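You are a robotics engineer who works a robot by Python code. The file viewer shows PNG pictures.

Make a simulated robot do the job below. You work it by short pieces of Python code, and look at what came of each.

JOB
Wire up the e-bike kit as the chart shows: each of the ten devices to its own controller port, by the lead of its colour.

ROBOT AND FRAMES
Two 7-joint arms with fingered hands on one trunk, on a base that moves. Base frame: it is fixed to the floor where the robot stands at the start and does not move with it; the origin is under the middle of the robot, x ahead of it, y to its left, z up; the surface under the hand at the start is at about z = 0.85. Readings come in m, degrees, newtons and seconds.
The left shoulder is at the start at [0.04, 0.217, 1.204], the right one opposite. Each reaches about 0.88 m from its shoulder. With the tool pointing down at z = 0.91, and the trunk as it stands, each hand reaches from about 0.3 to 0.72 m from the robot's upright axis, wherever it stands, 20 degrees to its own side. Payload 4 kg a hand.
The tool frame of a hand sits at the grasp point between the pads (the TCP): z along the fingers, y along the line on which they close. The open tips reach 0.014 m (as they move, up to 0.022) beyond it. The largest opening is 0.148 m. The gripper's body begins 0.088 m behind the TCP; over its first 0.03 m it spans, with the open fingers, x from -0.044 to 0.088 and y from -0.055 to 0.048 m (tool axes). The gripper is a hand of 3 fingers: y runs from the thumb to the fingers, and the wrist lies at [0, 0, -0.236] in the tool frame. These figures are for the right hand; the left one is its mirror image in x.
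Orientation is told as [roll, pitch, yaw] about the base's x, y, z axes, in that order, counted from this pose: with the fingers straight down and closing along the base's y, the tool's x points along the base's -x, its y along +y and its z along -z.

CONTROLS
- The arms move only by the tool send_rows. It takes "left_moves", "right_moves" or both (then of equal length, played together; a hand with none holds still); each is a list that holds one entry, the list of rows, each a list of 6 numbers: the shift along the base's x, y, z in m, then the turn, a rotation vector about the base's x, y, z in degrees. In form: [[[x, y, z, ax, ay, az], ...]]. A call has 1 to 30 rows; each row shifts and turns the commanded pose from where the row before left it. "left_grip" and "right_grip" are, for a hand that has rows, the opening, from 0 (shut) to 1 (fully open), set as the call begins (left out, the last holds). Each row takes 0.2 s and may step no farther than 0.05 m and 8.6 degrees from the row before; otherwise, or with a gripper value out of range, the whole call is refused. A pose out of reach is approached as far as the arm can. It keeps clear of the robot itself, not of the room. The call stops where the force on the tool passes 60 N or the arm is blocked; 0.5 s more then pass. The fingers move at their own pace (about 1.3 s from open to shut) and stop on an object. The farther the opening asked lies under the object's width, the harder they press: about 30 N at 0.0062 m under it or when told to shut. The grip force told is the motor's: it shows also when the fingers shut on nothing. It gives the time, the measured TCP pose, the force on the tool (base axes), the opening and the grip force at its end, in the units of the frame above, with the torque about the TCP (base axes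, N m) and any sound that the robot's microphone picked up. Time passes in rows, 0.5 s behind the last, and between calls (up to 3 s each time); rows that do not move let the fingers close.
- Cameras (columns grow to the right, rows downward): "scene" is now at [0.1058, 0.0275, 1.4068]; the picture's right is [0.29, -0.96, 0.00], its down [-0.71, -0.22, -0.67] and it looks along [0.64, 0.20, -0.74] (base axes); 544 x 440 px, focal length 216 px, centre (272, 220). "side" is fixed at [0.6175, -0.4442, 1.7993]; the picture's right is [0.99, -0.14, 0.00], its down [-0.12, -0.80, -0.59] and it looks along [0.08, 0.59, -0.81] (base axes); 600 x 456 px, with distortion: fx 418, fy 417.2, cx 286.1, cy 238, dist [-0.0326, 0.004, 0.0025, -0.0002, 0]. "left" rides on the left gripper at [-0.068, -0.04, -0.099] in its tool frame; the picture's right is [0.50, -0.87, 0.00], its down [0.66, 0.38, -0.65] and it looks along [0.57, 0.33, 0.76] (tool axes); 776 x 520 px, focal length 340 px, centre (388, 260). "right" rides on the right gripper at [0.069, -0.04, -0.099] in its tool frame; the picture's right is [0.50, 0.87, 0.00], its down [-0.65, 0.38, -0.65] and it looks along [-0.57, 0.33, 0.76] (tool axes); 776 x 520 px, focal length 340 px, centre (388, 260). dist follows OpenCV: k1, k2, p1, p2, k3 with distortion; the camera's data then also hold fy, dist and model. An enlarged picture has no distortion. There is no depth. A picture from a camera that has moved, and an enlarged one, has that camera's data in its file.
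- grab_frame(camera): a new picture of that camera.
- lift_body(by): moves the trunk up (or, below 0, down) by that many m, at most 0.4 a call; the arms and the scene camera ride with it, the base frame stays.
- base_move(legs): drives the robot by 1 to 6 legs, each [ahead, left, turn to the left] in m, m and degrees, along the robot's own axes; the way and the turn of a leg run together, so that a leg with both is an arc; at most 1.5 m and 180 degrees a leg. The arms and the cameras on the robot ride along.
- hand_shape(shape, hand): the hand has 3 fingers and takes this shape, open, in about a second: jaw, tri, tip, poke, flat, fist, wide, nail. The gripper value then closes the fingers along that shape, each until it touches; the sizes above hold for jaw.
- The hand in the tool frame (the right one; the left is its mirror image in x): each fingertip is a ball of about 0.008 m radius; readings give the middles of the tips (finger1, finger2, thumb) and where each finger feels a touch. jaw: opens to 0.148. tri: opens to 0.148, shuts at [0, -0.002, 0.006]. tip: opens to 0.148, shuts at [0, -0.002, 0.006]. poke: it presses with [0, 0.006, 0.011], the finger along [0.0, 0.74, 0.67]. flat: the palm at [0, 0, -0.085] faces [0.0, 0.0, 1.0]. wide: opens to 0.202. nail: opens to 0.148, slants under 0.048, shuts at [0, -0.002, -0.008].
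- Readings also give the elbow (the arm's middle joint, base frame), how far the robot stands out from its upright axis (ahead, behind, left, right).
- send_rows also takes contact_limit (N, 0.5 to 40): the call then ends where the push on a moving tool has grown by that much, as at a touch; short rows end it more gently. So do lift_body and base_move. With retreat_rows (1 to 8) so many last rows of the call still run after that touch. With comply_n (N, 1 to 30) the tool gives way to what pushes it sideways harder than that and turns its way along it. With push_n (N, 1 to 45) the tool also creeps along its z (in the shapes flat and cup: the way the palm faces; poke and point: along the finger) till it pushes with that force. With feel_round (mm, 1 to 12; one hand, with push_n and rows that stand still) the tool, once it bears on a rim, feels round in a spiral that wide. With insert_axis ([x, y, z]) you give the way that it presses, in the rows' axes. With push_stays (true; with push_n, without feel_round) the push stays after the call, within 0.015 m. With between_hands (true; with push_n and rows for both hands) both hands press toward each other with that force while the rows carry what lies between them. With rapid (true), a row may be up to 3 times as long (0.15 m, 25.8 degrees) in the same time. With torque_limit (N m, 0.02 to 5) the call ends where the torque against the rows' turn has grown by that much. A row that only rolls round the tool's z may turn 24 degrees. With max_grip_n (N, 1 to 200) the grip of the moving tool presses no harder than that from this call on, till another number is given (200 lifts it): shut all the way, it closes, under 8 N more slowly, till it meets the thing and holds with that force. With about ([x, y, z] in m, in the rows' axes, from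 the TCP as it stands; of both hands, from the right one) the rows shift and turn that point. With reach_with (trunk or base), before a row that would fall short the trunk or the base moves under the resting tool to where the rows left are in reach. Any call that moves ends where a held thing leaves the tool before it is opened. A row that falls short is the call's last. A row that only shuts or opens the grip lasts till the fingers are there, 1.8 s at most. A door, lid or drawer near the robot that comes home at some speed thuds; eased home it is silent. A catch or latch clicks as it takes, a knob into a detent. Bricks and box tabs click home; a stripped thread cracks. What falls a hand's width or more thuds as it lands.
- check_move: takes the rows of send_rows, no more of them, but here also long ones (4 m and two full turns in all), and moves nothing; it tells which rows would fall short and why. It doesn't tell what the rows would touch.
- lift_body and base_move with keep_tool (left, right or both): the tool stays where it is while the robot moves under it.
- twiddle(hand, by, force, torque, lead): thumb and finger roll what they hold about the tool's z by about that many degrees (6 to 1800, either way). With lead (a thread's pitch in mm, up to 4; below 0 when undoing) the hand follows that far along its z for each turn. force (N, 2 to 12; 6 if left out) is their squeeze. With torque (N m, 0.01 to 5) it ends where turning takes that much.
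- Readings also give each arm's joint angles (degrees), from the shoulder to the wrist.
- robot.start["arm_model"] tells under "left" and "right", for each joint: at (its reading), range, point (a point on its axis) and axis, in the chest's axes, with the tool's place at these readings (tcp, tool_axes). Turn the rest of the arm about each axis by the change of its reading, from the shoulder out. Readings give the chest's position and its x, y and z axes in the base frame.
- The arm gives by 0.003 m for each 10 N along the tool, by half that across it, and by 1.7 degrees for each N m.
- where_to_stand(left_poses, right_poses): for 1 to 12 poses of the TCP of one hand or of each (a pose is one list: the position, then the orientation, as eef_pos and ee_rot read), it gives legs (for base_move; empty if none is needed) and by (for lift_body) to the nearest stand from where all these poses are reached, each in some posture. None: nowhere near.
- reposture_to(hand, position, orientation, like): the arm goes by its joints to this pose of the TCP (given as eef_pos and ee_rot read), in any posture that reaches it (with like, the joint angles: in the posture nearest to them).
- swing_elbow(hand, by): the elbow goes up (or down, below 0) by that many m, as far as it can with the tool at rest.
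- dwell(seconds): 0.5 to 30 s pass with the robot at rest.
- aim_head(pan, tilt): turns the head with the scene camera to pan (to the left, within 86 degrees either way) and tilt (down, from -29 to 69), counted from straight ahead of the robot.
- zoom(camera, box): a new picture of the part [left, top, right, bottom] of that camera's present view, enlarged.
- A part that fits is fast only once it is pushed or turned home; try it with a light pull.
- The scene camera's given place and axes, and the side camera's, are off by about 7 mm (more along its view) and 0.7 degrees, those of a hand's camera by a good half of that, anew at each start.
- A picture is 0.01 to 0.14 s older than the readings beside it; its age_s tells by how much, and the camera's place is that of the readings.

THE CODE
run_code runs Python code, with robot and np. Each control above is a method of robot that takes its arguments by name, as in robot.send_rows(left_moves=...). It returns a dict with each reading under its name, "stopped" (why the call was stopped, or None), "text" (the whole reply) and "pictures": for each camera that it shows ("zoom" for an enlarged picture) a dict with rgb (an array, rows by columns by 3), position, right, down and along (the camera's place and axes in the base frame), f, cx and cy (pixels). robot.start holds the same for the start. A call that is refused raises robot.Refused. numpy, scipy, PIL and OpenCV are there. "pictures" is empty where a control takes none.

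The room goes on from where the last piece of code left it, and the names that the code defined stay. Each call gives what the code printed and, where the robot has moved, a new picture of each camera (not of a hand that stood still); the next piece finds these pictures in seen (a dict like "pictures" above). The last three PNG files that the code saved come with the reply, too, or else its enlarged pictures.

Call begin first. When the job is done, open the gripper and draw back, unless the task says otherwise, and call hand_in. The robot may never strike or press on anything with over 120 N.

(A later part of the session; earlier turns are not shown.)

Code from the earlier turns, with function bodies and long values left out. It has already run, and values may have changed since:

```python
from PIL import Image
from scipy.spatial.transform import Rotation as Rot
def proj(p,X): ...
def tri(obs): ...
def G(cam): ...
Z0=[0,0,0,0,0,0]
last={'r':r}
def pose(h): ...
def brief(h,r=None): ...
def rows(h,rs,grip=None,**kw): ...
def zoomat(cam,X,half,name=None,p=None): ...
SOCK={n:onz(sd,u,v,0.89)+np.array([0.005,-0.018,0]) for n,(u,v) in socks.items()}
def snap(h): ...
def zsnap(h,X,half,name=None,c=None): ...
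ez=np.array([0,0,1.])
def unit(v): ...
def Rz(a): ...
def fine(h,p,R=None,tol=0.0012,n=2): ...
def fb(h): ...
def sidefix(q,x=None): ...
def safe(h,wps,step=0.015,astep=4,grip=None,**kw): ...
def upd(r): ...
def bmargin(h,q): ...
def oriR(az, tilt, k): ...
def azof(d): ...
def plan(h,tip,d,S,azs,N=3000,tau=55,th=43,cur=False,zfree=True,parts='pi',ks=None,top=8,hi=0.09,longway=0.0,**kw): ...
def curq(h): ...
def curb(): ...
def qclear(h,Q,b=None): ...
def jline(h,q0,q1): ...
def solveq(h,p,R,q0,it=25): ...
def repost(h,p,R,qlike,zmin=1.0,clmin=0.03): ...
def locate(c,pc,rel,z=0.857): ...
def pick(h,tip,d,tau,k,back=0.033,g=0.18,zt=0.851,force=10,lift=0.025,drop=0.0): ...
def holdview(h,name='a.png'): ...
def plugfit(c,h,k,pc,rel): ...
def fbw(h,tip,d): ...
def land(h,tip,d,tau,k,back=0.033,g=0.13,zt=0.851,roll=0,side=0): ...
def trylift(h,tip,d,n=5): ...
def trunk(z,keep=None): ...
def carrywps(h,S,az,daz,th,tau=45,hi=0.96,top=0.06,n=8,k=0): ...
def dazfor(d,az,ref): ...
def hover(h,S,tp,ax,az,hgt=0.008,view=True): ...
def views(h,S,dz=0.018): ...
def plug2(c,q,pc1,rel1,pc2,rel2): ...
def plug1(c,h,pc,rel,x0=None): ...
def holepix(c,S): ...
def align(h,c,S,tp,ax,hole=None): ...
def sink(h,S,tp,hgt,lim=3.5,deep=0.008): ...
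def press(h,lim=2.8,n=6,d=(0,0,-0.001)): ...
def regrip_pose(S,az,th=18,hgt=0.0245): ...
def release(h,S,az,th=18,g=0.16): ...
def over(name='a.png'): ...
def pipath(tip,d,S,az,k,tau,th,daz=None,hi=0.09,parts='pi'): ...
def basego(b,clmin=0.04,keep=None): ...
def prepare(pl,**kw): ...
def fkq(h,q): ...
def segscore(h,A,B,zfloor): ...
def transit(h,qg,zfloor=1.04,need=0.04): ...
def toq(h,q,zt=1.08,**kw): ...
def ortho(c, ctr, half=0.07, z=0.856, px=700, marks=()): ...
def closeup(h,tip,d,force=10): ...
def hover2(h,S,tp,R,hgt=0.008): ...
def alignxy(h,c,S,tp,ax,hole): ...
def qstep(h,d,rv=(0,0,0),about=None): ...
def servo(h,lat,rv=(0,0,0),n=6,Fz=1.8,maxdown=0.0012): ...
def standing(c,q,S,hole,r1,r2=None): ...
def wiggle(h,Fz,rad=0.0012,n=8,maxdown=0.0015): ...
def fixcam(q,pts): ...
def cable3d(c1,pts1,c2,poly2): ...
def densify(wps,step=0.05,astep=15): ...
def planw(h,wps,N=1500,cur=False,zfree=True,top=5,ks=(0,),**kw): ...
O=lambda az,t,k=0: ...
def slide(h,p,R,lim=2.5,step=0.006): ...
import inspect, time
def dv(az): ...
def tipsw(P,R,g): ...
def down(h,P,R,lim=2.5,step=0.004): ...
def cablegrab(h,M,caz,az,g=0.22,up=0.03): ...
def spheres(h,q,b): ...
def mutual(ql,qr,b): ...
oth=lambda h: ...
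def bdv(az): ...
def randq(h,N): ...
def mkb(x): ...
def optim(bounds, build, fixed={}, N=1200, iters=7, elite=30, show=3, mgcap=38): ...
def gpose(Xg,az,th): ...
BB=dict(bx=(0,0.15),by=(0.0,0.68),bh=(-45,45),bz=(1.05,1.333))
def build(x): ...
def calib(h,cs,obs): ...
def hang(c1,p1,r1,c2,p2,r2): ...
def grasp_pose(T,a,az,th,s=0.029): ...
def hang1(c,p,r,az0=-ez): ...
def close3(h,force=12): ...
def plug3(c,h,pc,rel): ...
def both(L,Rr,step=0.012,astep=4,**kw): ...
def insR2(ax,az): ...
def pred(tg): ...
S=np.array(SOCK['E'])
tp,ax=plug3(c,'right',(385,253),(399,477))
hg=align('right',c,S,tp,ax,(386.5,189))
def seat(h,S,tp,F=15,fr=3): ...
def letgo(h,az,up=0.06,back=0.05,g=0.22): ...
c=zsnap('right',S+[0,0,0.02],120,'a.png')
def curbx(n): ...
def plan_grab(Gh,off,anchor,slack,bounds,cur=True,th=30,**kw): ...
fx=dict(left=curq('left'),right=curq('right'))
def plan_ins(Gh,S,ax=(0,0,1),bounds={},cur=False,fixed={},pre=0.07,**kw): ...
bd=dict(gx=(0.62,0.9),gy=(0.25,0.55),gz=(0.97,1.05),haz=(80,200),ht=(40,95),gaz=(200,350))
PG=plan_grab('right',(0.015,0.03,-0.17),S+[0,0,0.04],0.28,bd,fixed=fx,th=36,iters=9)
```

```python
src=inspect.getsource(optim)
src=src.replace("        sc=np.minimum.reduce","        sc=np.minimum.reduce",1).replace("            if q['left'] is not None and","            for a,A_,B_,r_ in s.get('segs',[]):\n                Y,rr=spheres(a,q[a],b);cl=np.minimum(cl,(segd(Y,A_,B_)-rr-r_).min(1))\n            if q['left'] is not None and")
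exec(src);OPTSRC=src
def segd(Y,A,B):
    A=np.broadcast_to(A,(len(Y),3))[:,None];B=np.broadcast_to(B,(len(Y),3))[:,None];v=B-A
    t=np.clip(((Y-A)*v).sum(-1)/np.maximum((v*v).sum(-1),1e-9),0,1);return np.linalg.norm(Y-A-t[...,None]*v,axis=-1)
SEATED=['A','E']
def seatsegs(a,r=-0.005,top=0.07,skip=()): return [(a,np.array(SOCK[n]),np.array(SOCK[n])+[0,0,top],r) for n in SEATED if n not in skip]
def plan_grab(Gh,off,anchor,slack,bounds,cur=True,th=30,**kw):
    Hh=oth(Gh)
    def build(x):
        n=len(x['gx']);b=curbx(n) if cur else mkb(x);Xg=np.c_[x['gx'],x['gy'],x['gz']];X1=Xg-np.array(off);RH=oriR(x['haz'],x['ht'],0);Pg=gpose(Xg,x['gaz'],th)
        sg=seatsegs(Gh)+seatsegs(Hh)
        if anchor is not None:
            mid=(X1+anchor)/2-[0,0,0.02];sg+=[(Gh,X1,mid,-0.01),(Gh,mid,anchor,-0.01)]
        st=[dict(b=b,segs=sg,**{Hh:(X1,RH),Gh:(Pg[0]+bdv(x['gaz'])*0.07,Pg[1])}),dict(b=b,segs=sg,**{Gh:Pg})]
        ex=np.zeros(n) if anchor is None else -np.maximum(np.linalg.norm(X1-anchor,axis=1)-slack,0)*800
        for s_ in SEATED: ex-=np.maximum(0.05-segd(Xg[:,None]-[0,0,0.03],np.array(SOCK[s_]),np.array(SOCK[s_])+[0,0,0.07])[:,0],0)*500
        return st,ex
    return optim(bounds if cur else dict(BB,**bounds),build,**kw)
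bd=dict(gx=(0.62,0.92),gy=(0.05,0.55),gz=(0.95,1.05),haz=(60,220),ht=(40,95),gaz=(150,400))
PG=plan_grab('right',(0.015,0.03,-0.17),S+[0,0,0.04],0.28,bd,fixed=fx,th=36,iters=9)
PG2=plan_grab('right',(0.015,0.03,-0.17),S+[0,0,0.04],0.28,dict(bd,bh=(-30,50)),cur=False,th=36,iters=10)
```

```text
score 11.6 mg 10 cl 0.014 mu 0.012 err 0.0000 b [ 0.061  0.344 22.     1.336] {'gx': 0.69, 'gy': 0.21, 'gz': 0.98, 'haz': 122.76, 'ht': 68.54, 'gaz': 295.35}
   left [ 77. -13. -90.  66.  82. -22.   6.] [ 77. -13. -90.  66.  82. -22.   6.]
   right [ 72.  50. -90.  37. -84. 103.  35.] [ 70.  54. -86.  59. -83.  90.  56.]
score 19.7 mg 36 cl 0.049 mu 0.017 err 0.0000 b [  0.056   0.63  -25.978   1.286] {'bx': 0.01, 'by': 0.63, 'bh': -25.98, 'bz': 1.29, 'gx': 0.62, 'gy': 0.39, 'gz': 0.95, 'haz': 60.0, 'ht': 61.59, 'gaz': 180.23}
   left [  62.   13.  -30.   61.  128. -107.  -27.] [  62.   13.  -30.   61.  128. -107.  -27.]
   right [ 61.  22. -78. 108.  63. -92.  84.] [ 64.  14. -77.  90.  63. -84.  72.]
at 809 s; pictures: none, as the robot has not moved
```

```python
bd=dict(gx=(0.66,0.9),gy=(0.05,0.3),gz=(0.95,1.05),haz=(70,180),ht=(40,95),gaz=(220,340),bh=(-25,30),by=(0.0,0.35),bz=(1.2,1.333),bx=(0,0.05))
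PGs=[plan_grab('right',(0.015,0.03,-0.17),S+[0,0,0.04],0.28,bd,cur=False,th=36,iters=9) for i in range(2)]
bd=dict(gx=(0.7,0.92),gy=(0.25,0.6),gz=(0.93,1.05),haz=(70,220),ht=(40,95),gaz=(150,340),bh=(-40,40),by=(0.2,0.68),bz=(1.1,1.333),bx=(0,0.05))
PGs+=[plan_grab('right',(0.015,0.03,-0.17),S+[0,0,0.04],0.28,bd,cur=False,th=36,iters=9)]
```

```text
score 21.1 mg 34 cl 0.024 mu 0.022 err 0.0000 b [ 0.079  0.12  11.188  1.287] {'bx': 0.0, 'by': 0.12, 'bh': 11.19, 'bz': 1.29, 'gx': 0.66, 'gy': 0.14, 'gz': 0.97, 'haz': 143.39, 'ht': 40.0, 'gaz': 298.87}
   left [ 85.  12. -78.  99.  86. -82.  64.] [ 85.  12. -78.  99.  86. -82.  64.]
   right [ 77.  27. -88.  46. -88.  97.  56.] [ 76.  26. -87.  59. -89.  88.  72.]
score 21.0 mg 26 cl 0.024 mu 0.023 err 0.0000 b [ 0.075  0.13  17.573  1.284] {'bx': 0.01, 'by': 0.13, 'bh': 17.57, 'bz': 1.28, 'gx': 0.68, 'gy': 0.14, 'gz': 0.97, 'haz': 140.8, 'ht': 45.72, 'gaz': 305.11}
   left [ 84.   4. -79.  91.  81. -72.  53.] [ 84.   4. -79.  91.  81. -72.  53.]
   right [ 78.  31. -90.  38. -89. 105.  42.] [ 77.  34. -87.  58. -89.  94.  62.]
score 16.4 mg 35 cl 0.038 mu 0.013 err 0.0000 b [  0.069   0.53  -13.656   1.246] {'bx': 0.0, 'by': 0.53, 'bh': -13.66, 'bz': 1.25, 'gx': 0.7, 'gy': 0.42, 'gz': 0.97, 'haz': 70.0, 'ht': 62.55, 'gaz': 189.22}
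   left [ 85.  20. -78.  48. -66.  89.  78.] [ 85.  20. -78.  48. -66.  89.  78.]
   right [ 71.  20. -81. 104.  70. -94.  89.] [ 72.  12. -78.  85.  69. -86.  75.]
at 809 s; pictures: none, as the robot has not moved
```

```python
safe('right',[(np.array([0.76,0.14,1.10]),O(295,25))],grip=0.45)
safe('left',[(np.array([0.69,0.38,1.16]),O(135,50))],step=0.01)
basego(np.array([0.078,0.13,22,1.33]));brief('left');brief('right')
fx=dict(left=curq('left'),right=curq('right'))
bd=dict(gx=(0.68,0.9),gy=(0.05,0.3),gz=(0.96,1.05),haz=(70,180),ht=(40,95),gaz=(220,340))
PG=plan_grab('right',(0.015,0.03,-0.17),S+[0,0,0.04],0.275,bd,fixed=fx,th=36,iters=7)
```

```text
left cl 0.059 z 1.167
right cl 0.137 z 1.105
base [ 0.0747  0.132  21.7     1.3372] None
left t 817.3 pos [0.7052, 0.1681, 1.1613] rot [50.1, -0.1, -135.1] F [0.4, -0.1, 0.2] gap 0.0111 gf 9.9 stop None
right t 817.3 pos [0.775, -0.0742, 1.1006] rot [24.8, 0.0, 24.6] F [0.1, -0.3, 0.1] gap 0.0659 gf 0.0 stop None
score 20.7 mg 19 cl 0.024 mu 0.023 err 0.0000 b [ 0.075  0.132 21.7    1.337] {'gx': 0.69, 'gy': 0.15, 'gz': 0.98, 'haz': 148.74, 'ht': 41.31, 'gaz': 302.92}
   left [ 94.  -4. -98.  81.  83. -57.  58.] [ 94.  -4. -98.  81.  83. -57.  58.]
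   right [ 74.  32. -89.  31. -87. 102.  39.] [ 72.  35. -86.  52. -87.  89.  60.]
at 817 s; pictures: scene, right, left, side
```

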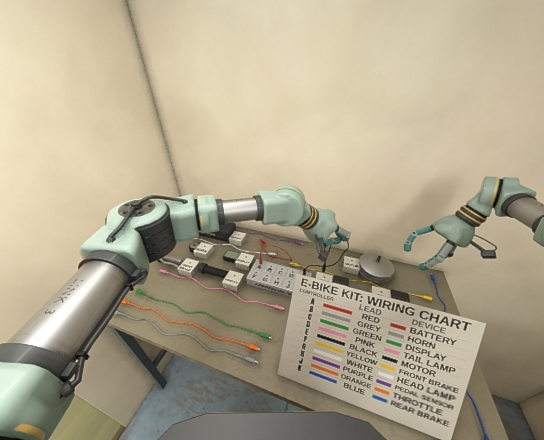

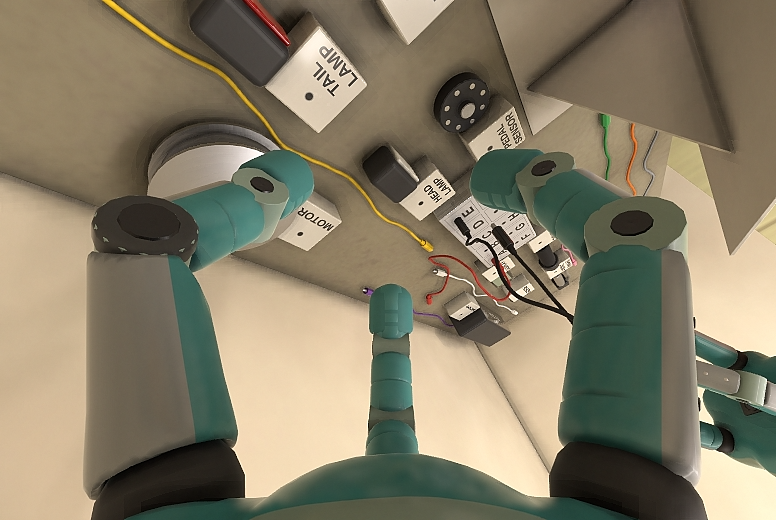

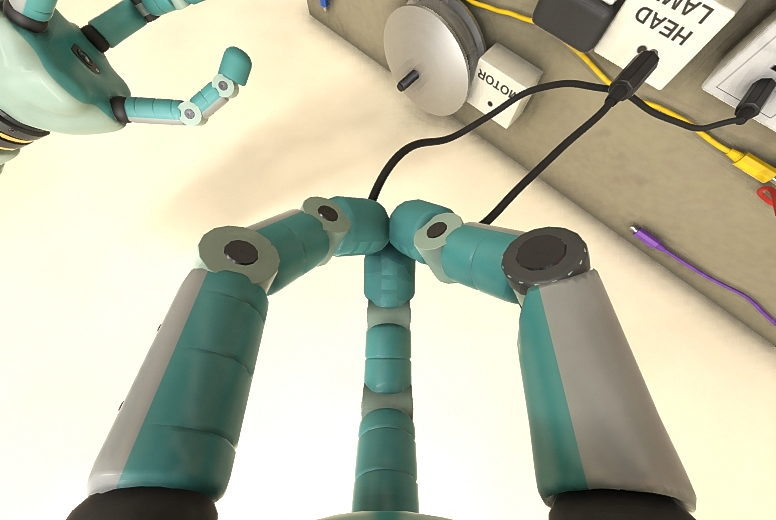

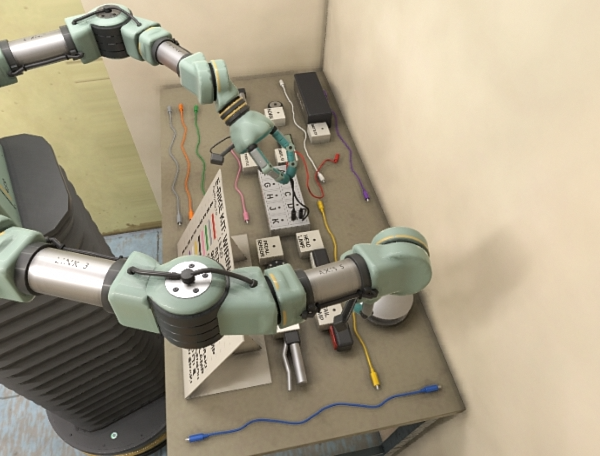

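```python
s0=PG['steps'][0];az=PG['x']['gaz']
safe('left',[s0['left']],step=0.008);Pg,Rg=s0['right'];Pv=Pg+dv(az)*0.03
pred(dict(right=(Pv,Rg)))
safe('right',[(Pv+[0,0,0.05],Rg),(Pv,Rg)],step=0.01,grip=0.42);upd(robot.dwell(seconds=1.5))
Xg=np.array([PG['x'][k] for k in ('gx','gy','gz')]);c=zsnap('right',Xg,200,'a.png')
```

```text
right [ 74.  24. -92.   8. -90. 113.  21.] e 0.0047 cl [0.049] mg [-4.]
mutual [0.045]
Traceback (most recent call last):
  File "code139", line 4, in <module>
    safe('right',[(Pv+[0,0,0.05],Rg),(Pv,Rg)],step=0.01,grip=0.42);upd(robot.dwell(seconds=1.5))
    ~~~~^^^^^^^^^^^^^^^^^^^^^^^^^^^^^^^^^^^^^^^^^^^^^^^^^^^^^^^^^^
  File "code33", line 23, in safe
    if not t.startswith('every'): raise Exception(t)
                                  ^^^^^^^^^^^^^^^^^^
Exception: right hand would fall short: row 6 (row 6: the arm is stretched; short by 0.01 m and 0.0 degrees; the last pose is in reach with the trunk moved by -0.05 m; with reach_with the robot looks for a place from which the rows are in reach)
right fingertips at the last pose, as now bent (base frame): [[0.71, 0.061, 0.991], [0.769, 0.1, 0.991], [0.767, 0.039, 0.955]]
at 820 s; pictures: scene, left, side
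```

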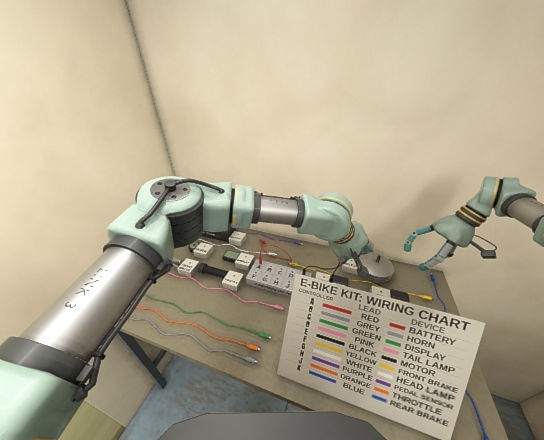

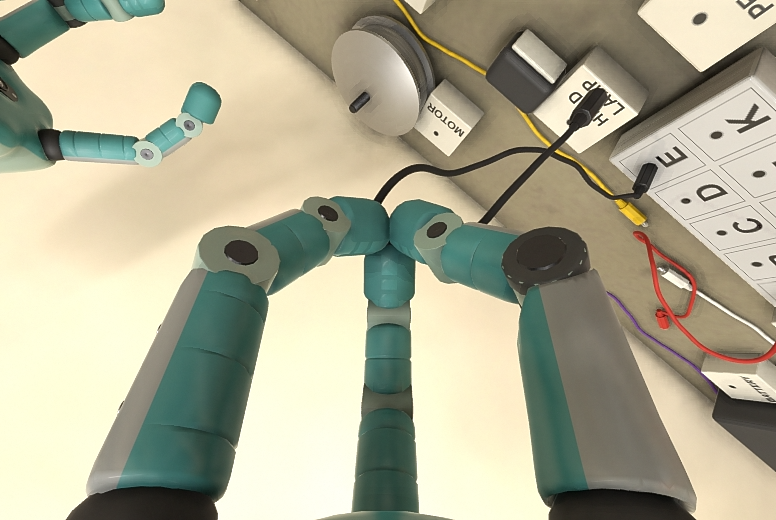

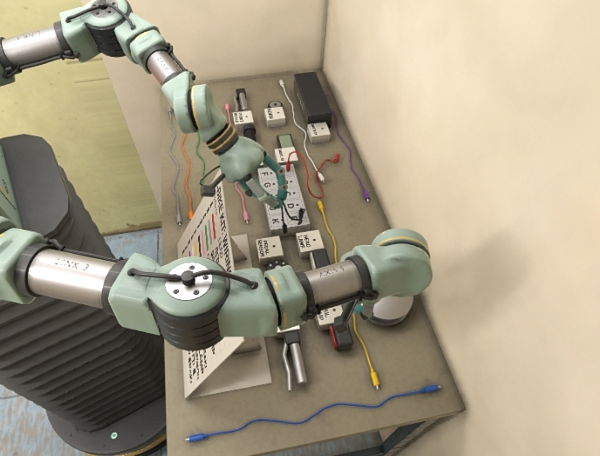

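```python
cl_=snap('left');T,a=hang1(cl_,(600,89),(573,130));sd_=sidefix(G('side'));print(tri([(cl_,602,87),(sd_,284,234)]))
Pg,Rg=grasp_pose(T,-ez,az,36,0.028);Pv=Pg+dv(az)*0.06
pred(dict(right=(Pv,Rg)));pred(dict(right=(Pg,Rg)))
safe('right',[(Pv+[0,-0.02,0.05],Rg),(Pv,Rg)],step=0.01,grip=0.42);upd(robot.dwell(seconds=1.5))
c=zsnap('right',T+[0,0,0.025],170,'a.png')
```

```text
1view [0.7084 0.1626 0.9504] [-0.0047  0.0126 -0.9999]
(array([0.7003, 0.16  , 0.9651]), [0.0006, 0.0006])
right [ 74.  24. -89.  17. -89. 107.  32.] e 0.0001 cl [0.051] mg [5.]
mutual [0.043]
right [ 73.  31. -86.  44. -88.  93.  56.] e 0.0 cl [0.05] mg [32.]
mutual [0.025]
at 829 s; pictures: scene, right, side, a.png
```

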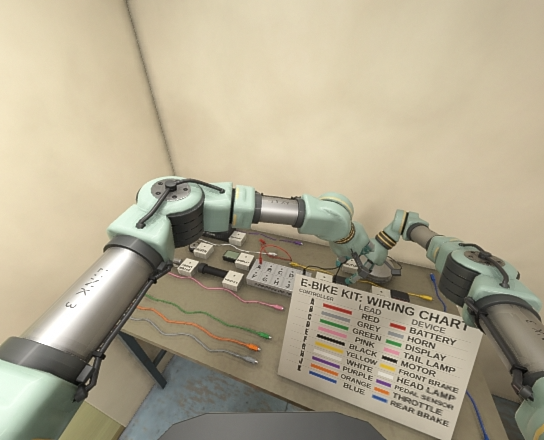

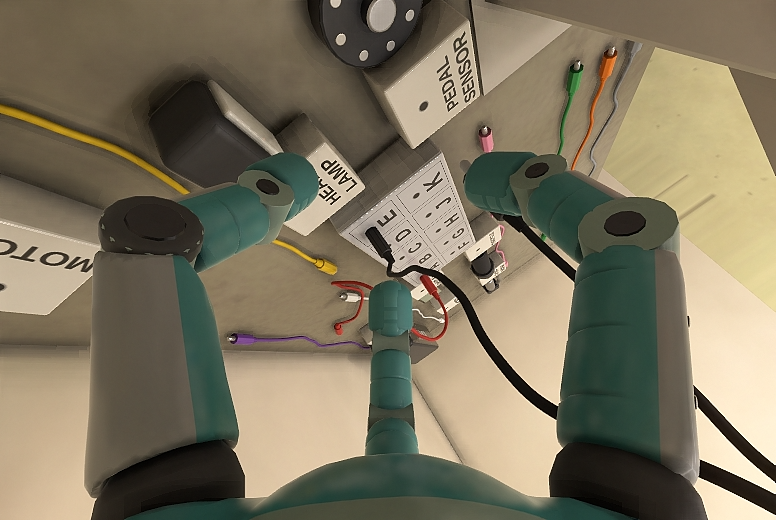

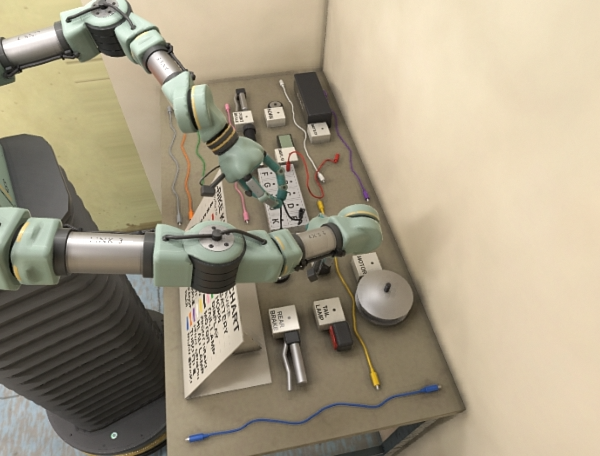

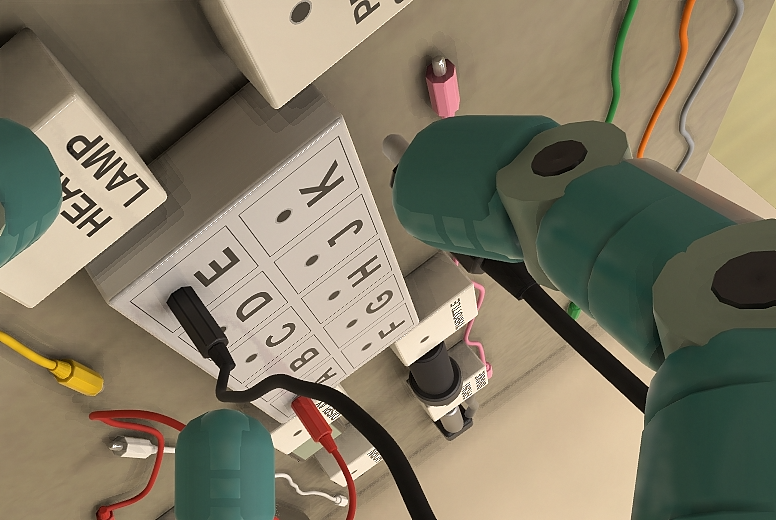

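```python
T,a=hang1(c,(395,145),(524,286))
def take(h,T,az,th=32,s=0.029,bias=0.001):
    Pg,Rg=grasp_pose(T,-ez,az,th,s);Pg=Pg-dv(az)*bias
    safe(h,[(Pg+dv(az)*0.04,Rg),(Pg,Rg)],step=0.006,astep=3,contact_limit=3);fine(h,Pg,Rg,tol=0.0008);upd(robot.dwell(seconds=1.0))
    c0=holdview(h,None);close3(h);T_=last['r'].get(h+'_touch') or []
    if sum(bool(t) for t in T_)==3: rows(h,[Z0]*4,grip=0,max_grip_n=30);fb(h)
    c1=holdview(h,'a.png');Image.fromarray(c0['rgb'][::2,::2]).save('b.png');return c1
c=take('right',T,az,36)
```

```text
1view [0.6908 0.1575 0.952 ] [-0.0126 -0.0035 -0.9999]
  gap 0.0156 gf 12.2 F [0.1, -0.3, 0.1] tips [[0.0103, 0.0066, 0.0041], [-0.0099, 0.0052, 0.0038], [0.0002, -0.0129, 0.0042]] touch [[0.0053, 0.0033, 0.0018], [-0.0044, 0.0016, 0.003], [-0.0004, -0.0078, 0.0065]]
  gap 0.015 gf 30.2 F [0.7, 0.4, 0.3] tips [[0.0093, 0.0058, 0.0045], [-0.0087, 0.0041, 0.0028], [0.0003, -0.0129, 0.0042]] touch [[0.0055, 0.0029, 0.0027], [-0.0051, 0.0021, 0.0027], [-0.0007, -0.0085, 0.0045]]
at 843 s; pictures: scene, right, side, a.png, b.png
```

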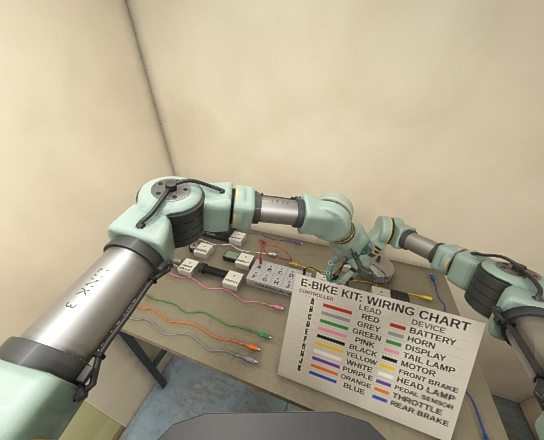

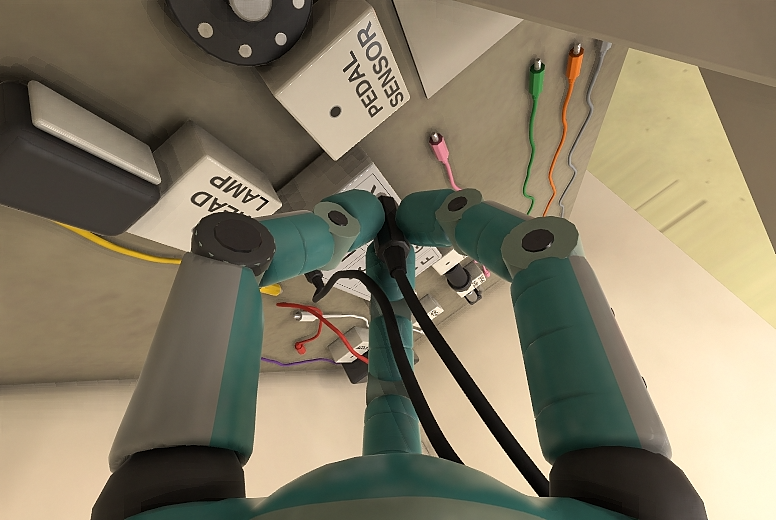

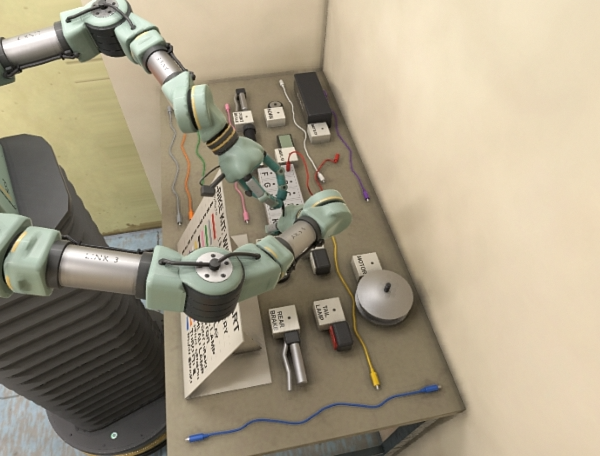

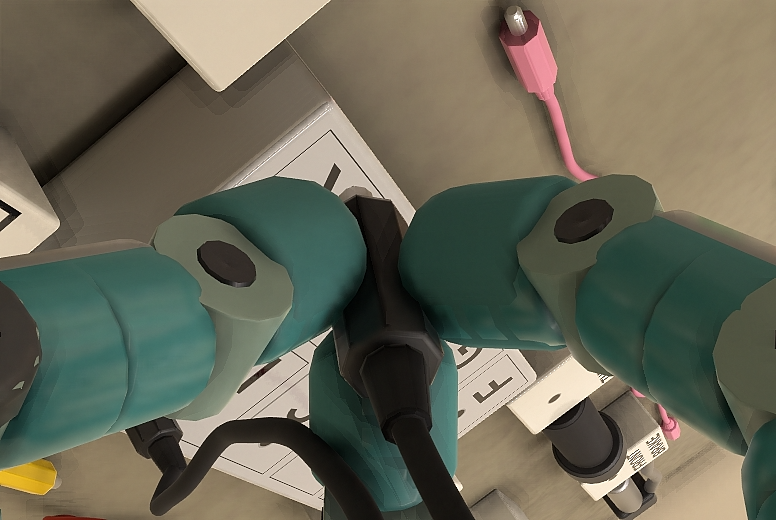

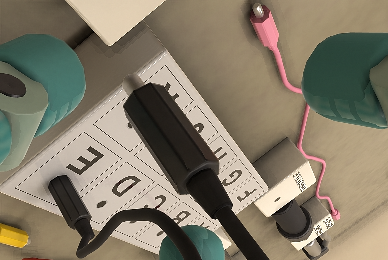

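```python
tp,ax=plug3(c,'right',(356,202),(407,428))
P,R=pose('left');rows('left',[Z0]*4,grip=0.45)
safe('left',[(P+[0.0,0.01,0.01],O(149,15)),(P+[0.0,0.06,0.09],O(149,10)),(np.array([0.6,0.40,1.32]),O(160,30))],step=0.012)
def parkpose(h,up=0.03):
    b=curb();s=1 if h=='left' else -1
    return np.r_[b[:2],b[3]+up]+Rz(b[2])@np.array([0.46,0.27*s,0]),O(b[2]+180-25*s,35)
def park(h,up=0.03):
    P,R=parkpose(h,up);safe(h,[(P,R)],step=0.02,astep=5);print('parked',curq(h))
park('left');fb('right')
def plan_carry(Gh,S,ax,cb,bounds={},anchor=None,**kw):
    a=unit(ax);rv=np.cross(a,ez);Q=Rot.from_rotvec(unit(rv)*np.arcsin(np.linalg.norm(rv))).as_matrix()
    P0,Ra=pose(Gh);az0=(azof(Ra@np.array([0,-1.,0])))%360;b0=curb()
    def build(x):
        b=mkb(x);n=len(b);Pc=np.c_[x['cx'],x['cy'],x['cz']];azc=az0+x['d1'];azi=azc+x['d2'];Rc=oriR(azc,x['ct'],0);Ri=oriR(azi,0,0)@Q
        B0=np.tile(b0,(n,1));B1=np.c_[b[:,:2],B0[:,2:]];B2=np.c_[b[:,:3],B0[:,3]]
        st=[dict(b=B0,**{Gh:((P0+Pc)/2,oriR(az0+x['d1']/2,x['ct'],0))}),dict(b=B0,**{Gh:(Pc,Rc)}),dict(b=B1,**{Gh:(Pc,Rc)}),dict(b=(B1+B2)/2,**{Gh:(Pc,Rc)}),dict(b=B2,**{Gh:(Pc,Rc)}),dict(b=b,**{Gh:(Pc,Rc)}),
            dict(b=b,**{Gh:((Pc+S+[0,0,0.1])/2,oriR(azc+x['d2']/2,x['ct']/2,0))}),dict(b=b,**{Gh:(S+[0,0,0.1],Ri)}),dict(b=b,**{Gh:(S+[0,0,0.016],Ri)})]
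        return st,-0.02*(np.abs(x['d1'])+np.abs(x['d2']))
    r=optim(dict(dict(BB,bh=(-85,85),cx=cb[0],cy=cb[1],cz=cb[2],ct=(0,35),d1=(-90,90),d2=(-90,90)),**bounds),build,fixed={Gh:curq(Gh)},**kw)
    r['az']=az0+r['x']['d1']+r['x']['d2'];print('az0',az0,'az',r['az']);return r
S=np.array(SOCK['motor']);PC=plan_carry('right',S,ax,((0.7,0.88),(0.05,0.25),(1.0,1.12)),dict(bh=(20,88),by=(0.0,0.4)),iters=9)
```

```text
tp [ 0.0004 -0.0048  0.0307] ax [-0.0048 -0.1602  0.9871] theta 9.2 grip from tip 0.0276 [0.  0.9 1.1 0.2]
Traceback (most recent call last):
  File "code142", line 3, in <module>
    safe('left',[(P+[0.0,0.01,0.01],O(149,15)),(P+[0.0,0.06,0.09],O(149,10)),(np.array([0.6,0.40,1.32]),O(160,30))],step=0.012)
    ~~~~^^^^^^^^^^^^^^^^^^^^^^^^^^^^^^^^^^^^^^^^^^^^^^^^^^^^^^^^^^^^^^^^^^^^^^^^^^^^^^^^^^^^^^^^^^^^^^^^^^^^^^^^^^^^^^^^^^^^^^^
  File "code33", line 23, in safe
    if not t.startswith('every'): raise Exception(t)
                                  ^^^^^^^^^^^^^^^^^^
Exception: left hand would fall short: row 4 (row 4: joint 2 at its end (1 is at the shoulder); short by 0.012 m and 1.0 degrees; another posture of the arm reaches the last pose; with reach_with the robot looks for a place from which the rows are in reach)
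left fingertips at the last pose, as now bent (base frame): [[0.608, 0.359, 1.326], [0.632, 0.426, 1.325], [0.569, 0.411, 1.294]]
at 848 s; pictures: scene, left, side
```

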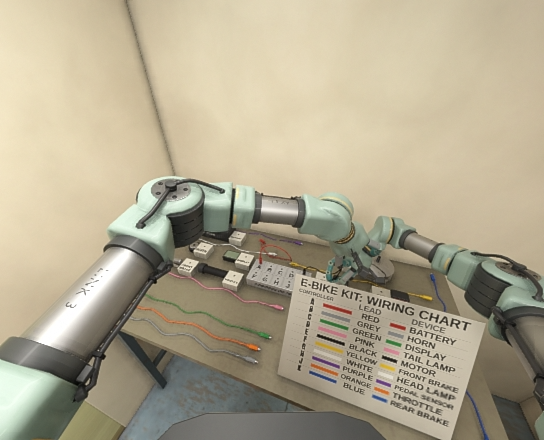

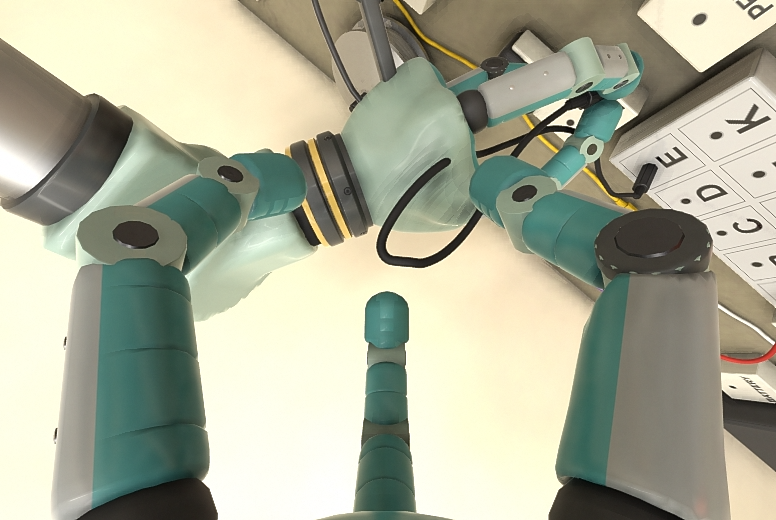

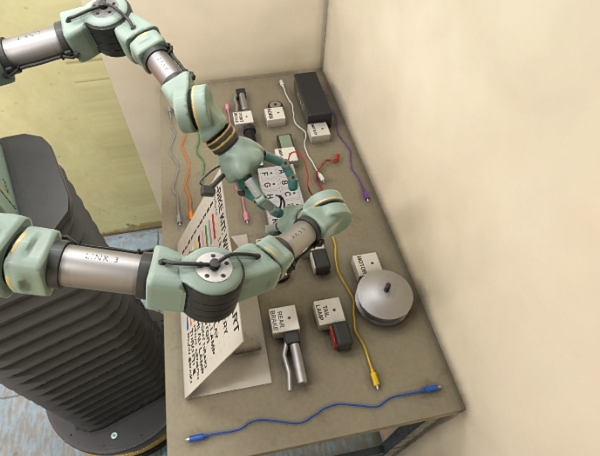

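```python
P,R=pose('left')
safe('left',[(P+[-0.02,0.07,0.07],R),(np.array([0.6,0.42,1.32]),O(165,40))],step=0.015)
def parkpose(h,up=0.03):
    b=curb();s=1 if h=='left' else -1
    return np.r_[b[:2],b[3]+up]+Rz(b[2])@np.array([0.48,0.27*s,0]),O(b[2]+180-25*s,35)
def park(h,up=0.03):
    P,R=parkpose(h,up);safe(h,[(P,R)],step=0.02,astep=5);print('parked',curq(h))
park('left');fb('right')
def plan_carry(Gh,S,ax,cb,bounds={},anchor=None,**kw):
    a=unit(ax);rv=np.cross(a,ez);Q=Rot.from_rotvec(unit(rv)*np.arcsin(np.linalg.norm(rv))).as_matrix()
    P0,Ra=pose(Gh);az0=(azof(Ra@np.array([0,-1.,0])))%360;b0=curb()
    def build(x):
        b=mkb(x);n=len(b);Pc=np.c_[x['cx'],x['cy'],x['cz']];azc=az0+x['d1'];azi=azc+x['d2'];Rc=oriR(azc,x['ct'],0);Ri=oriR(azi,0,0)@Q
        B0=np.tile(b0,(n,1));B1=np.c_[b[:,:2],B0[:,2:]];B2=np.c_[b[:,:3],B0[:,3]]
        st=[dict(b=B0,**{Gh:((P0+Pc)/2,oriR(az0+x['d1']/2,x['ct'],0))}),dict(b=B0,**{Gh:(Pc,Rc)}),dict(b=B1,**{Gh:(Pc,Rc)}),dict(b=(B1+B2)/2,**{Gh:(Pc,Rc)}),dict(b=B2,**{Gh:(Pc,Rc)}),dict(b=b,**{Gh:(Pc,Rc)}),
            dict(b=b,**{Gh:((Pc+S+[0,0,0.1])/2,oriR(azc+x['d2']/2,x['ct']/2,0))}),dict(b=b,**{Gh:(S+[0,0,0.1],Ri)}),dict(b=b,**{Gh:(S+[0,0,0.016],Ri)})]
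        return st,-0.02*(np.abs(x['d1'])+np.abs(x['d2']))
    r=optim(dict(dict(BB,bh=(-85,85),cx=cb[0],cy=cb[1],cz=cb[2],ct=(0,35),d1=(-90,90),d2=(-90,90)),**bounds),build,fixed={Gh:curq(Gh)},**kw)
    r['az']=az0+r['x']['d1']+r['x']['d2'];print('az0',az0,'az',r['az']);return r
S=np.array(SOCK['motor']);PC=plan_carry('right',S,ax,((0.7,0.88),(0.05,0.25),(1.0,1.12)),dict(bh=(20,88),by=(0.0,0.4)),iters=9)
```

```text
parked [ 136.1   62.3 -103.6  115.6  130.4  -89.1   55.8]
  gap 0.015 gf 30.2 F [0.7, 0.3, -0.3] tips [[0.0093, 0.0058, 0.0045], [-0.0087, 0.0041, 0.0028], [0.0003, -0.0129, 0.0042]] touch [[0.005, 0.0036, 0.0037], [-0.0059, 0.0025, 0.0033], [-0.0006, -0.0079, 0.0055]]
score 45.0 mg 39 cl 0.055 mu 1.000 err 0.0000 b [ 0.082  0.144 69.509  1.251] {'bx': 0.0, 'by': 0.14, 'bh': 69.51, 'bz': 1.25, 'cx': 0.76, 'cy': 0.15, 'cz': 1.04, 'ct': 0.48, 'd1': -13.87, 'd2': -59.8}
   right [  88.   27. -104.   65. -112.   90.   96.] [  68.   93. -102.   51.  -80.   67.  133.]
az0 302.88283824917073 az 229.2052461909834
at 857 s; pictures: scene, left, side
```

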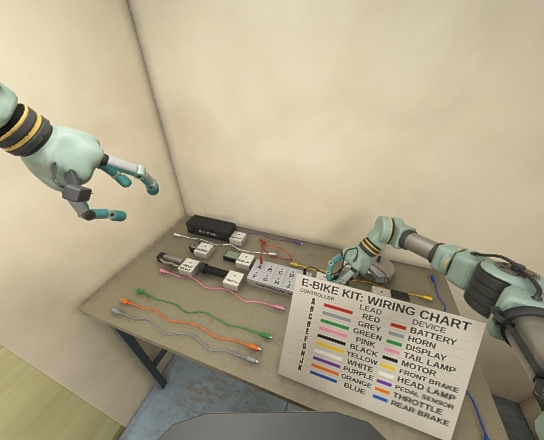

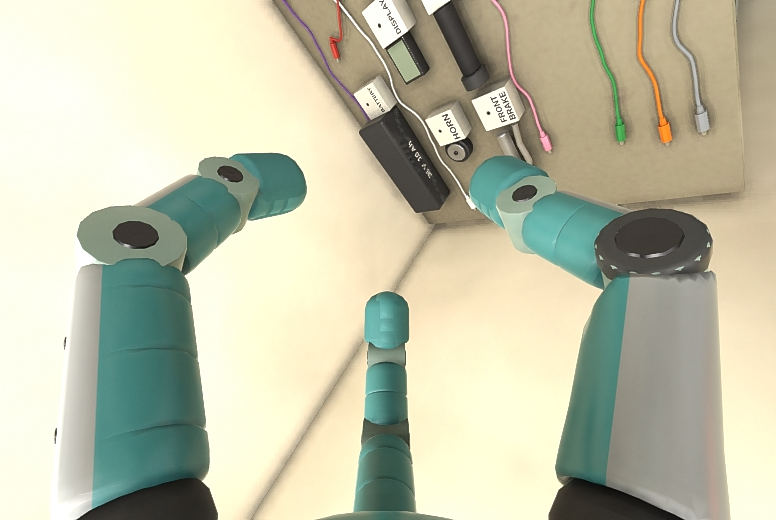

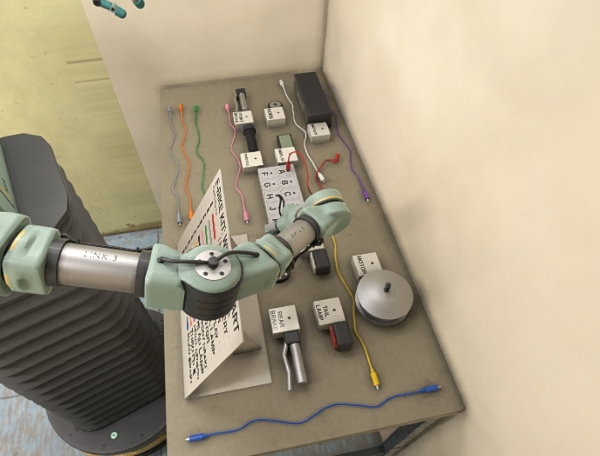

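```python
def pred(tg,q=None):
    q=q or {a:curq(a) for a in ['left','right']};ok=True
    for a,W in tg.items():
        W=W if isinstance(W,list) else [W];cl=1;mg=99;em=0;mu=1
        for Pi,Ri in densify([pose(a)]+[(np.array(P,float),R) for P,R in W])[1:]:
            q[a],e=solveq(a,Pi,Ri,q[a],8);cl=min(cl,qclear(a,q[a][None])[0][0]);mg=min(mg,bmargin(a,q[a][None])[0]);em=max(em,e)
            mu=min(mu,mutual(q['left'][None],q['right'][None],curb()[None])[0])
        print(a,q[a].round(0),'e',round(em,4),'cl',round(cl,3),'mg',round(mg),'mu',round(mu,3));ok&=cl>0.015
    return ok
def gsafe(h,W,**kw):
    if not pred({h:W}): raise Exception('too close')
    return safe(h,W,**kw)
def do_carry(h,PC):
    st=PC['steps'];gsafe(h,[st[0][h],st[1][h]],step=0.012)
    basego(st[-1]['b'],keep=h);trunk(st[-1]['b'][3],h);print(curq(h),st[5]['q'+h].round(0),qclear(h,curq(h)[None])[0])
def to_hover(h,S,tp,ax,az,via=[],hgt=0.01):
    Ri=insR2(ax,az);Pi=np.array(S)+[0,0,hgt]-Ri@tp
    gsafe(h,list(via)+[(Pi+[0,0,0.06],Ri),(Pi+[0,0,0.02],Ri)],step=0.012)
    safe(h,[(Pi,Ri)],step=0.005,contact_limit=3);fine(h,Pi,Ri,tol=0.0007);brief(h);fb(h)
    c=zsnap(h,np.array(S)+[0,0,0.018],130,'a.png');print('hole',proj(c,S),'tip',proj(c,c['P']+c['R']@(tp-0.00275*ax)));return c
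do_carry('right',PC);c=to_hover('right',S,tp,ax,PC['az'],[PC['steps'][6]['right']])
```

```text
right [  89.   24. -103.   52. -110.   95.   91.] e 0.0 cl 0.075 mg 40 mu 0.414
left cl 0.186 z 1.372
base [ 0.0859  0.1456 68.6     1.3298] None
trunk [0.0858, 0.1478, 1.2502] None
[  86.7  107.1  -82.4   99.7 -125.7  114.3   95.6] [  77.  107.  -76.  100. -121.  110.   98.] [0.0628]
right [ 60.  96. -84.  56. -91.  75. 135.] e 0.0 cl 0.054 mg 37 mu 0.566
STOP stopped in row 15 (right hand): the held thing left the tool; the commanded pose is now the measured one
STOP stopped in row 18 (right hand): the force on the tool changed by as much as was asked; the commanded pose now lies on the row's line, as far along as the tool got
right t 879.8 pos [0.9219, 0.0908, 0.9276] rot [9.3, 0.1, -40.7] F [-2.2, 1.5, 0.4] gap 0.0 gf 30.6 stop None
  gap 0.0 gf 30.6 F [-2.2, 1.5, 0.4] tips [[-0.0012, -0.0149, -0.0008], [0.025, 0.004, -0.0095], [0.0007, 0.0159, -0.0048]] touch None
hole [374.726  193.9787] tip [385.7892 254.3269]
at 880 s; pictures: scene, right, left, side, a.png
```

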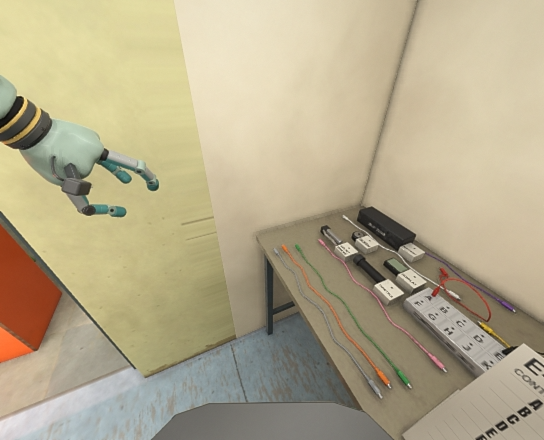

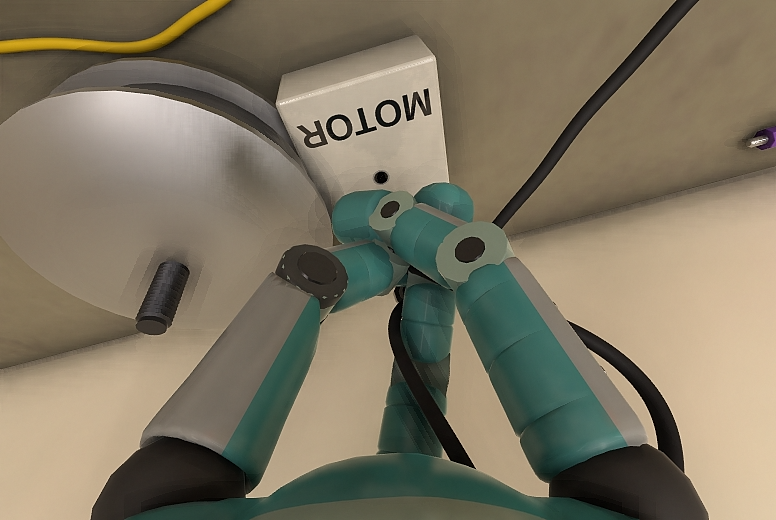

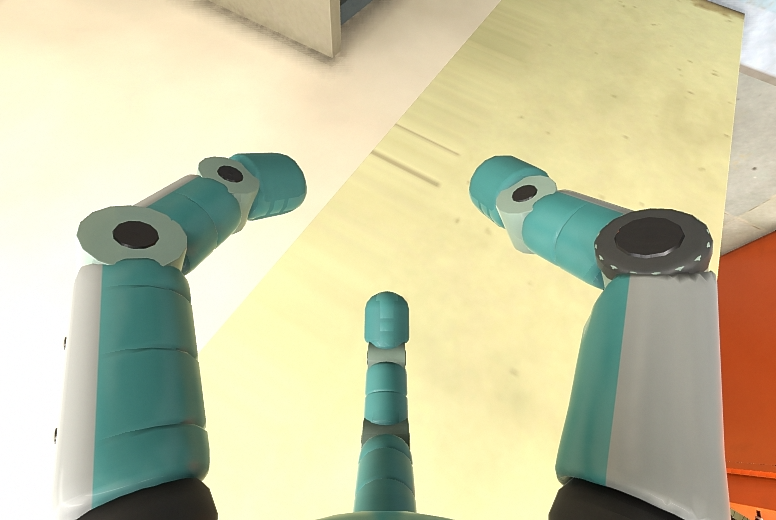

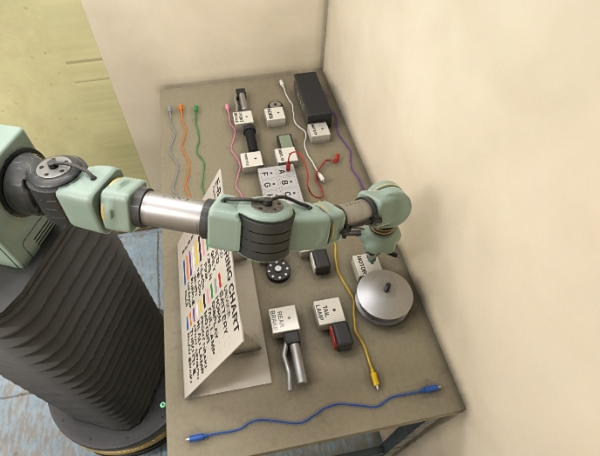

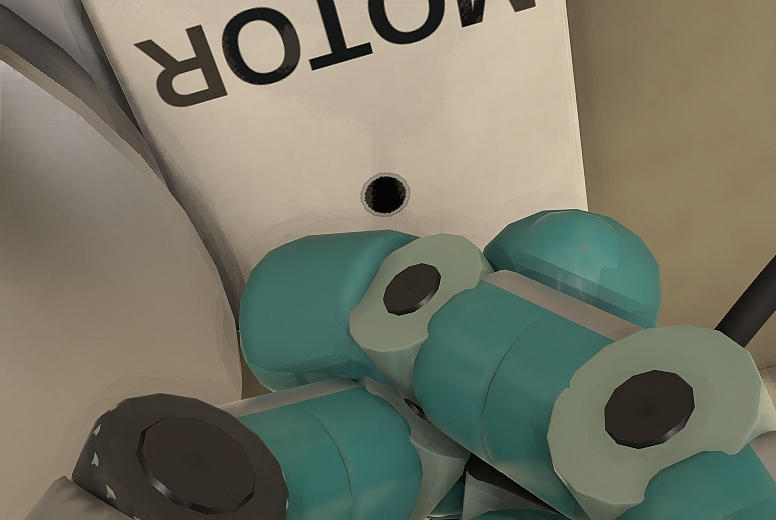

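```python
P,R=pose('right');gsafe('right',[(P+[-0.03,0.03,0.05],R),(P+[-0.06,0.08,0.10],R)],step=0.008);brief('right');fb('right')
P,R=pose('right');upd(robot.aim_head(pan=-60,tilt=30))
z=zoomat('scene',P+[0,0,0.03],45,'a.png');q=sidefix(zoomat('side',P+[0,0,0.03],55,'b.png'))
```

```text
right [  74.   99.  -76.   80. -116.   95.  152.] e 0.0 cl 0.064 mg 20 mu 0.567
right t 885.5 pos [0.8596, 0.1729, 1.03] rot [9.4, 0.2, -40.8] F [0.3, -0.6, -0.1] gap 0.0 gf 30.0 stop None
  gap 0.0 gf 30.0 F [0.3, -0.6, -0.1] tips [[-0.0011, -0.0163, -0.0018], [0.0268, 0.0041, -0.0094], [0.0, 0.0166, -0.0057]] touch None
at 887 s; pictures: scene, right, side, a.png, b.png
```

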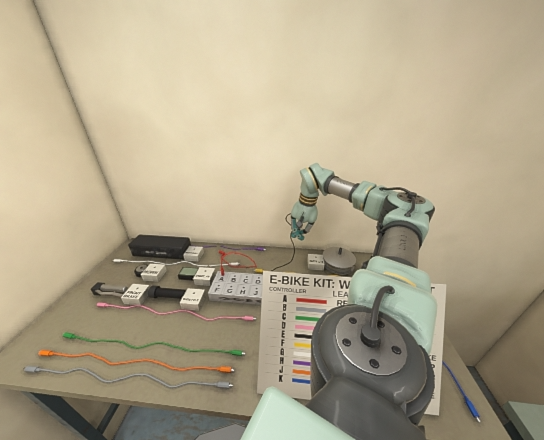

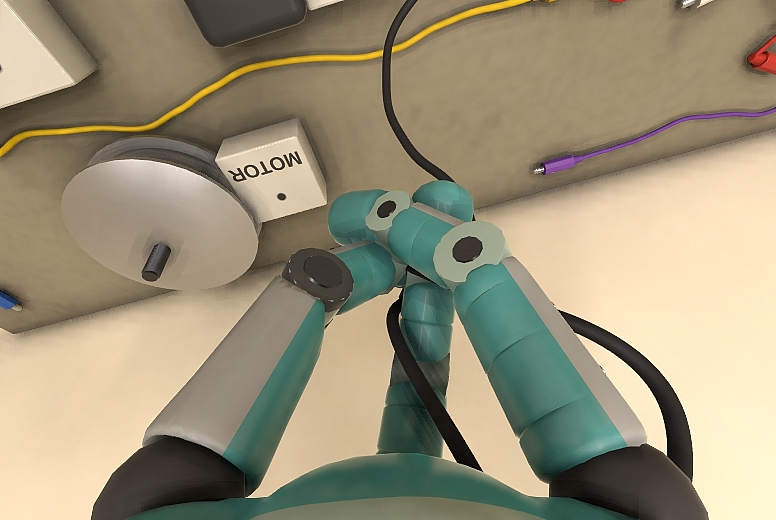

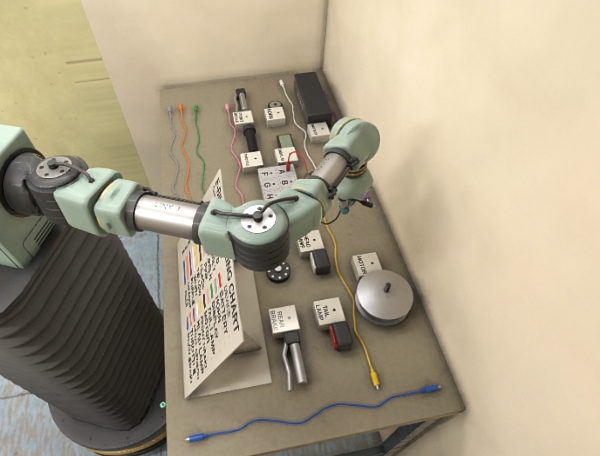

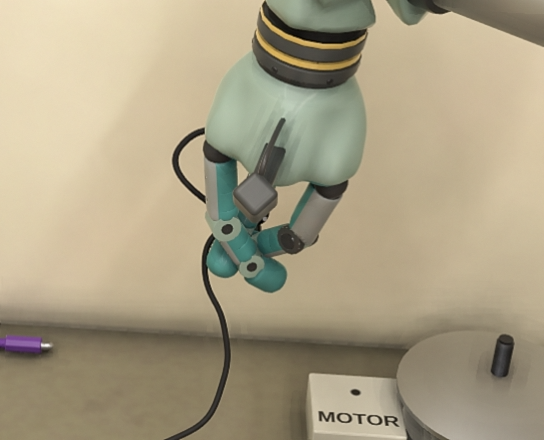

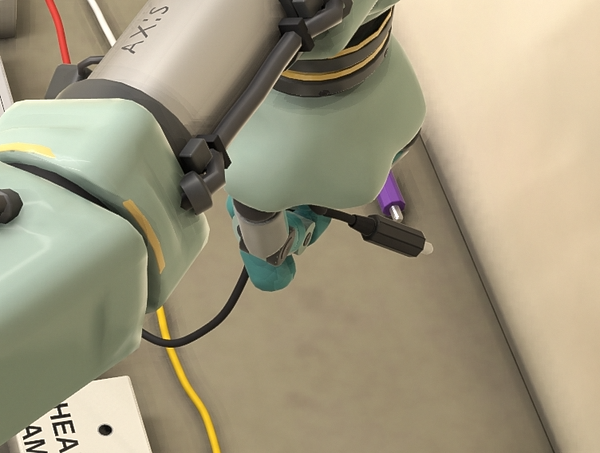

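```python
P,R=pose('right');gsafe('right',[(np.array([0.875,0.225,0.98]),R),(np.array([0.875,0.225,0.905]),R)],step=0.008,contact_limit=3)
for g in [0.1,0.25,0.45]: rows('right',[Z0]*3,grip=g)
gsafe('right',[(np.array([0.87,0.225,1.0]),R)],step=0.006,contact_limit=2.5);brief('right');fb('right')
z=zoomat('scene',np.array([0.87,0.225,0.93]),50,'a.png')
```

```text
right [  64.   87.  -85.   70. -103.   71.  161.] e 0.0 cl 0.056 mg 11 mu 0.565
right [  76.   91.  -80.   76. -117.   92.  156.] e 0.0 cl 0.065 mg 13 mu 0.566
right t 903.2 pos [0.8687, 0.2256, 0.9994] rot [9.3, 0.2, -40.8] F [-1.2, -0.2, 0.7] gap 0.0668 gf 0.1 stop None
  gap 0.0668 gf 0.1 F [-1.2, -0.2, 0.7] tips [[0.0362, 0.0218, 0.0059], [-0.0362, 0.0203, 0.006], [-0.0001, -0.0413, 0.0056]] touch None
at 903 s; pictures: scene, right, side, a.png
```

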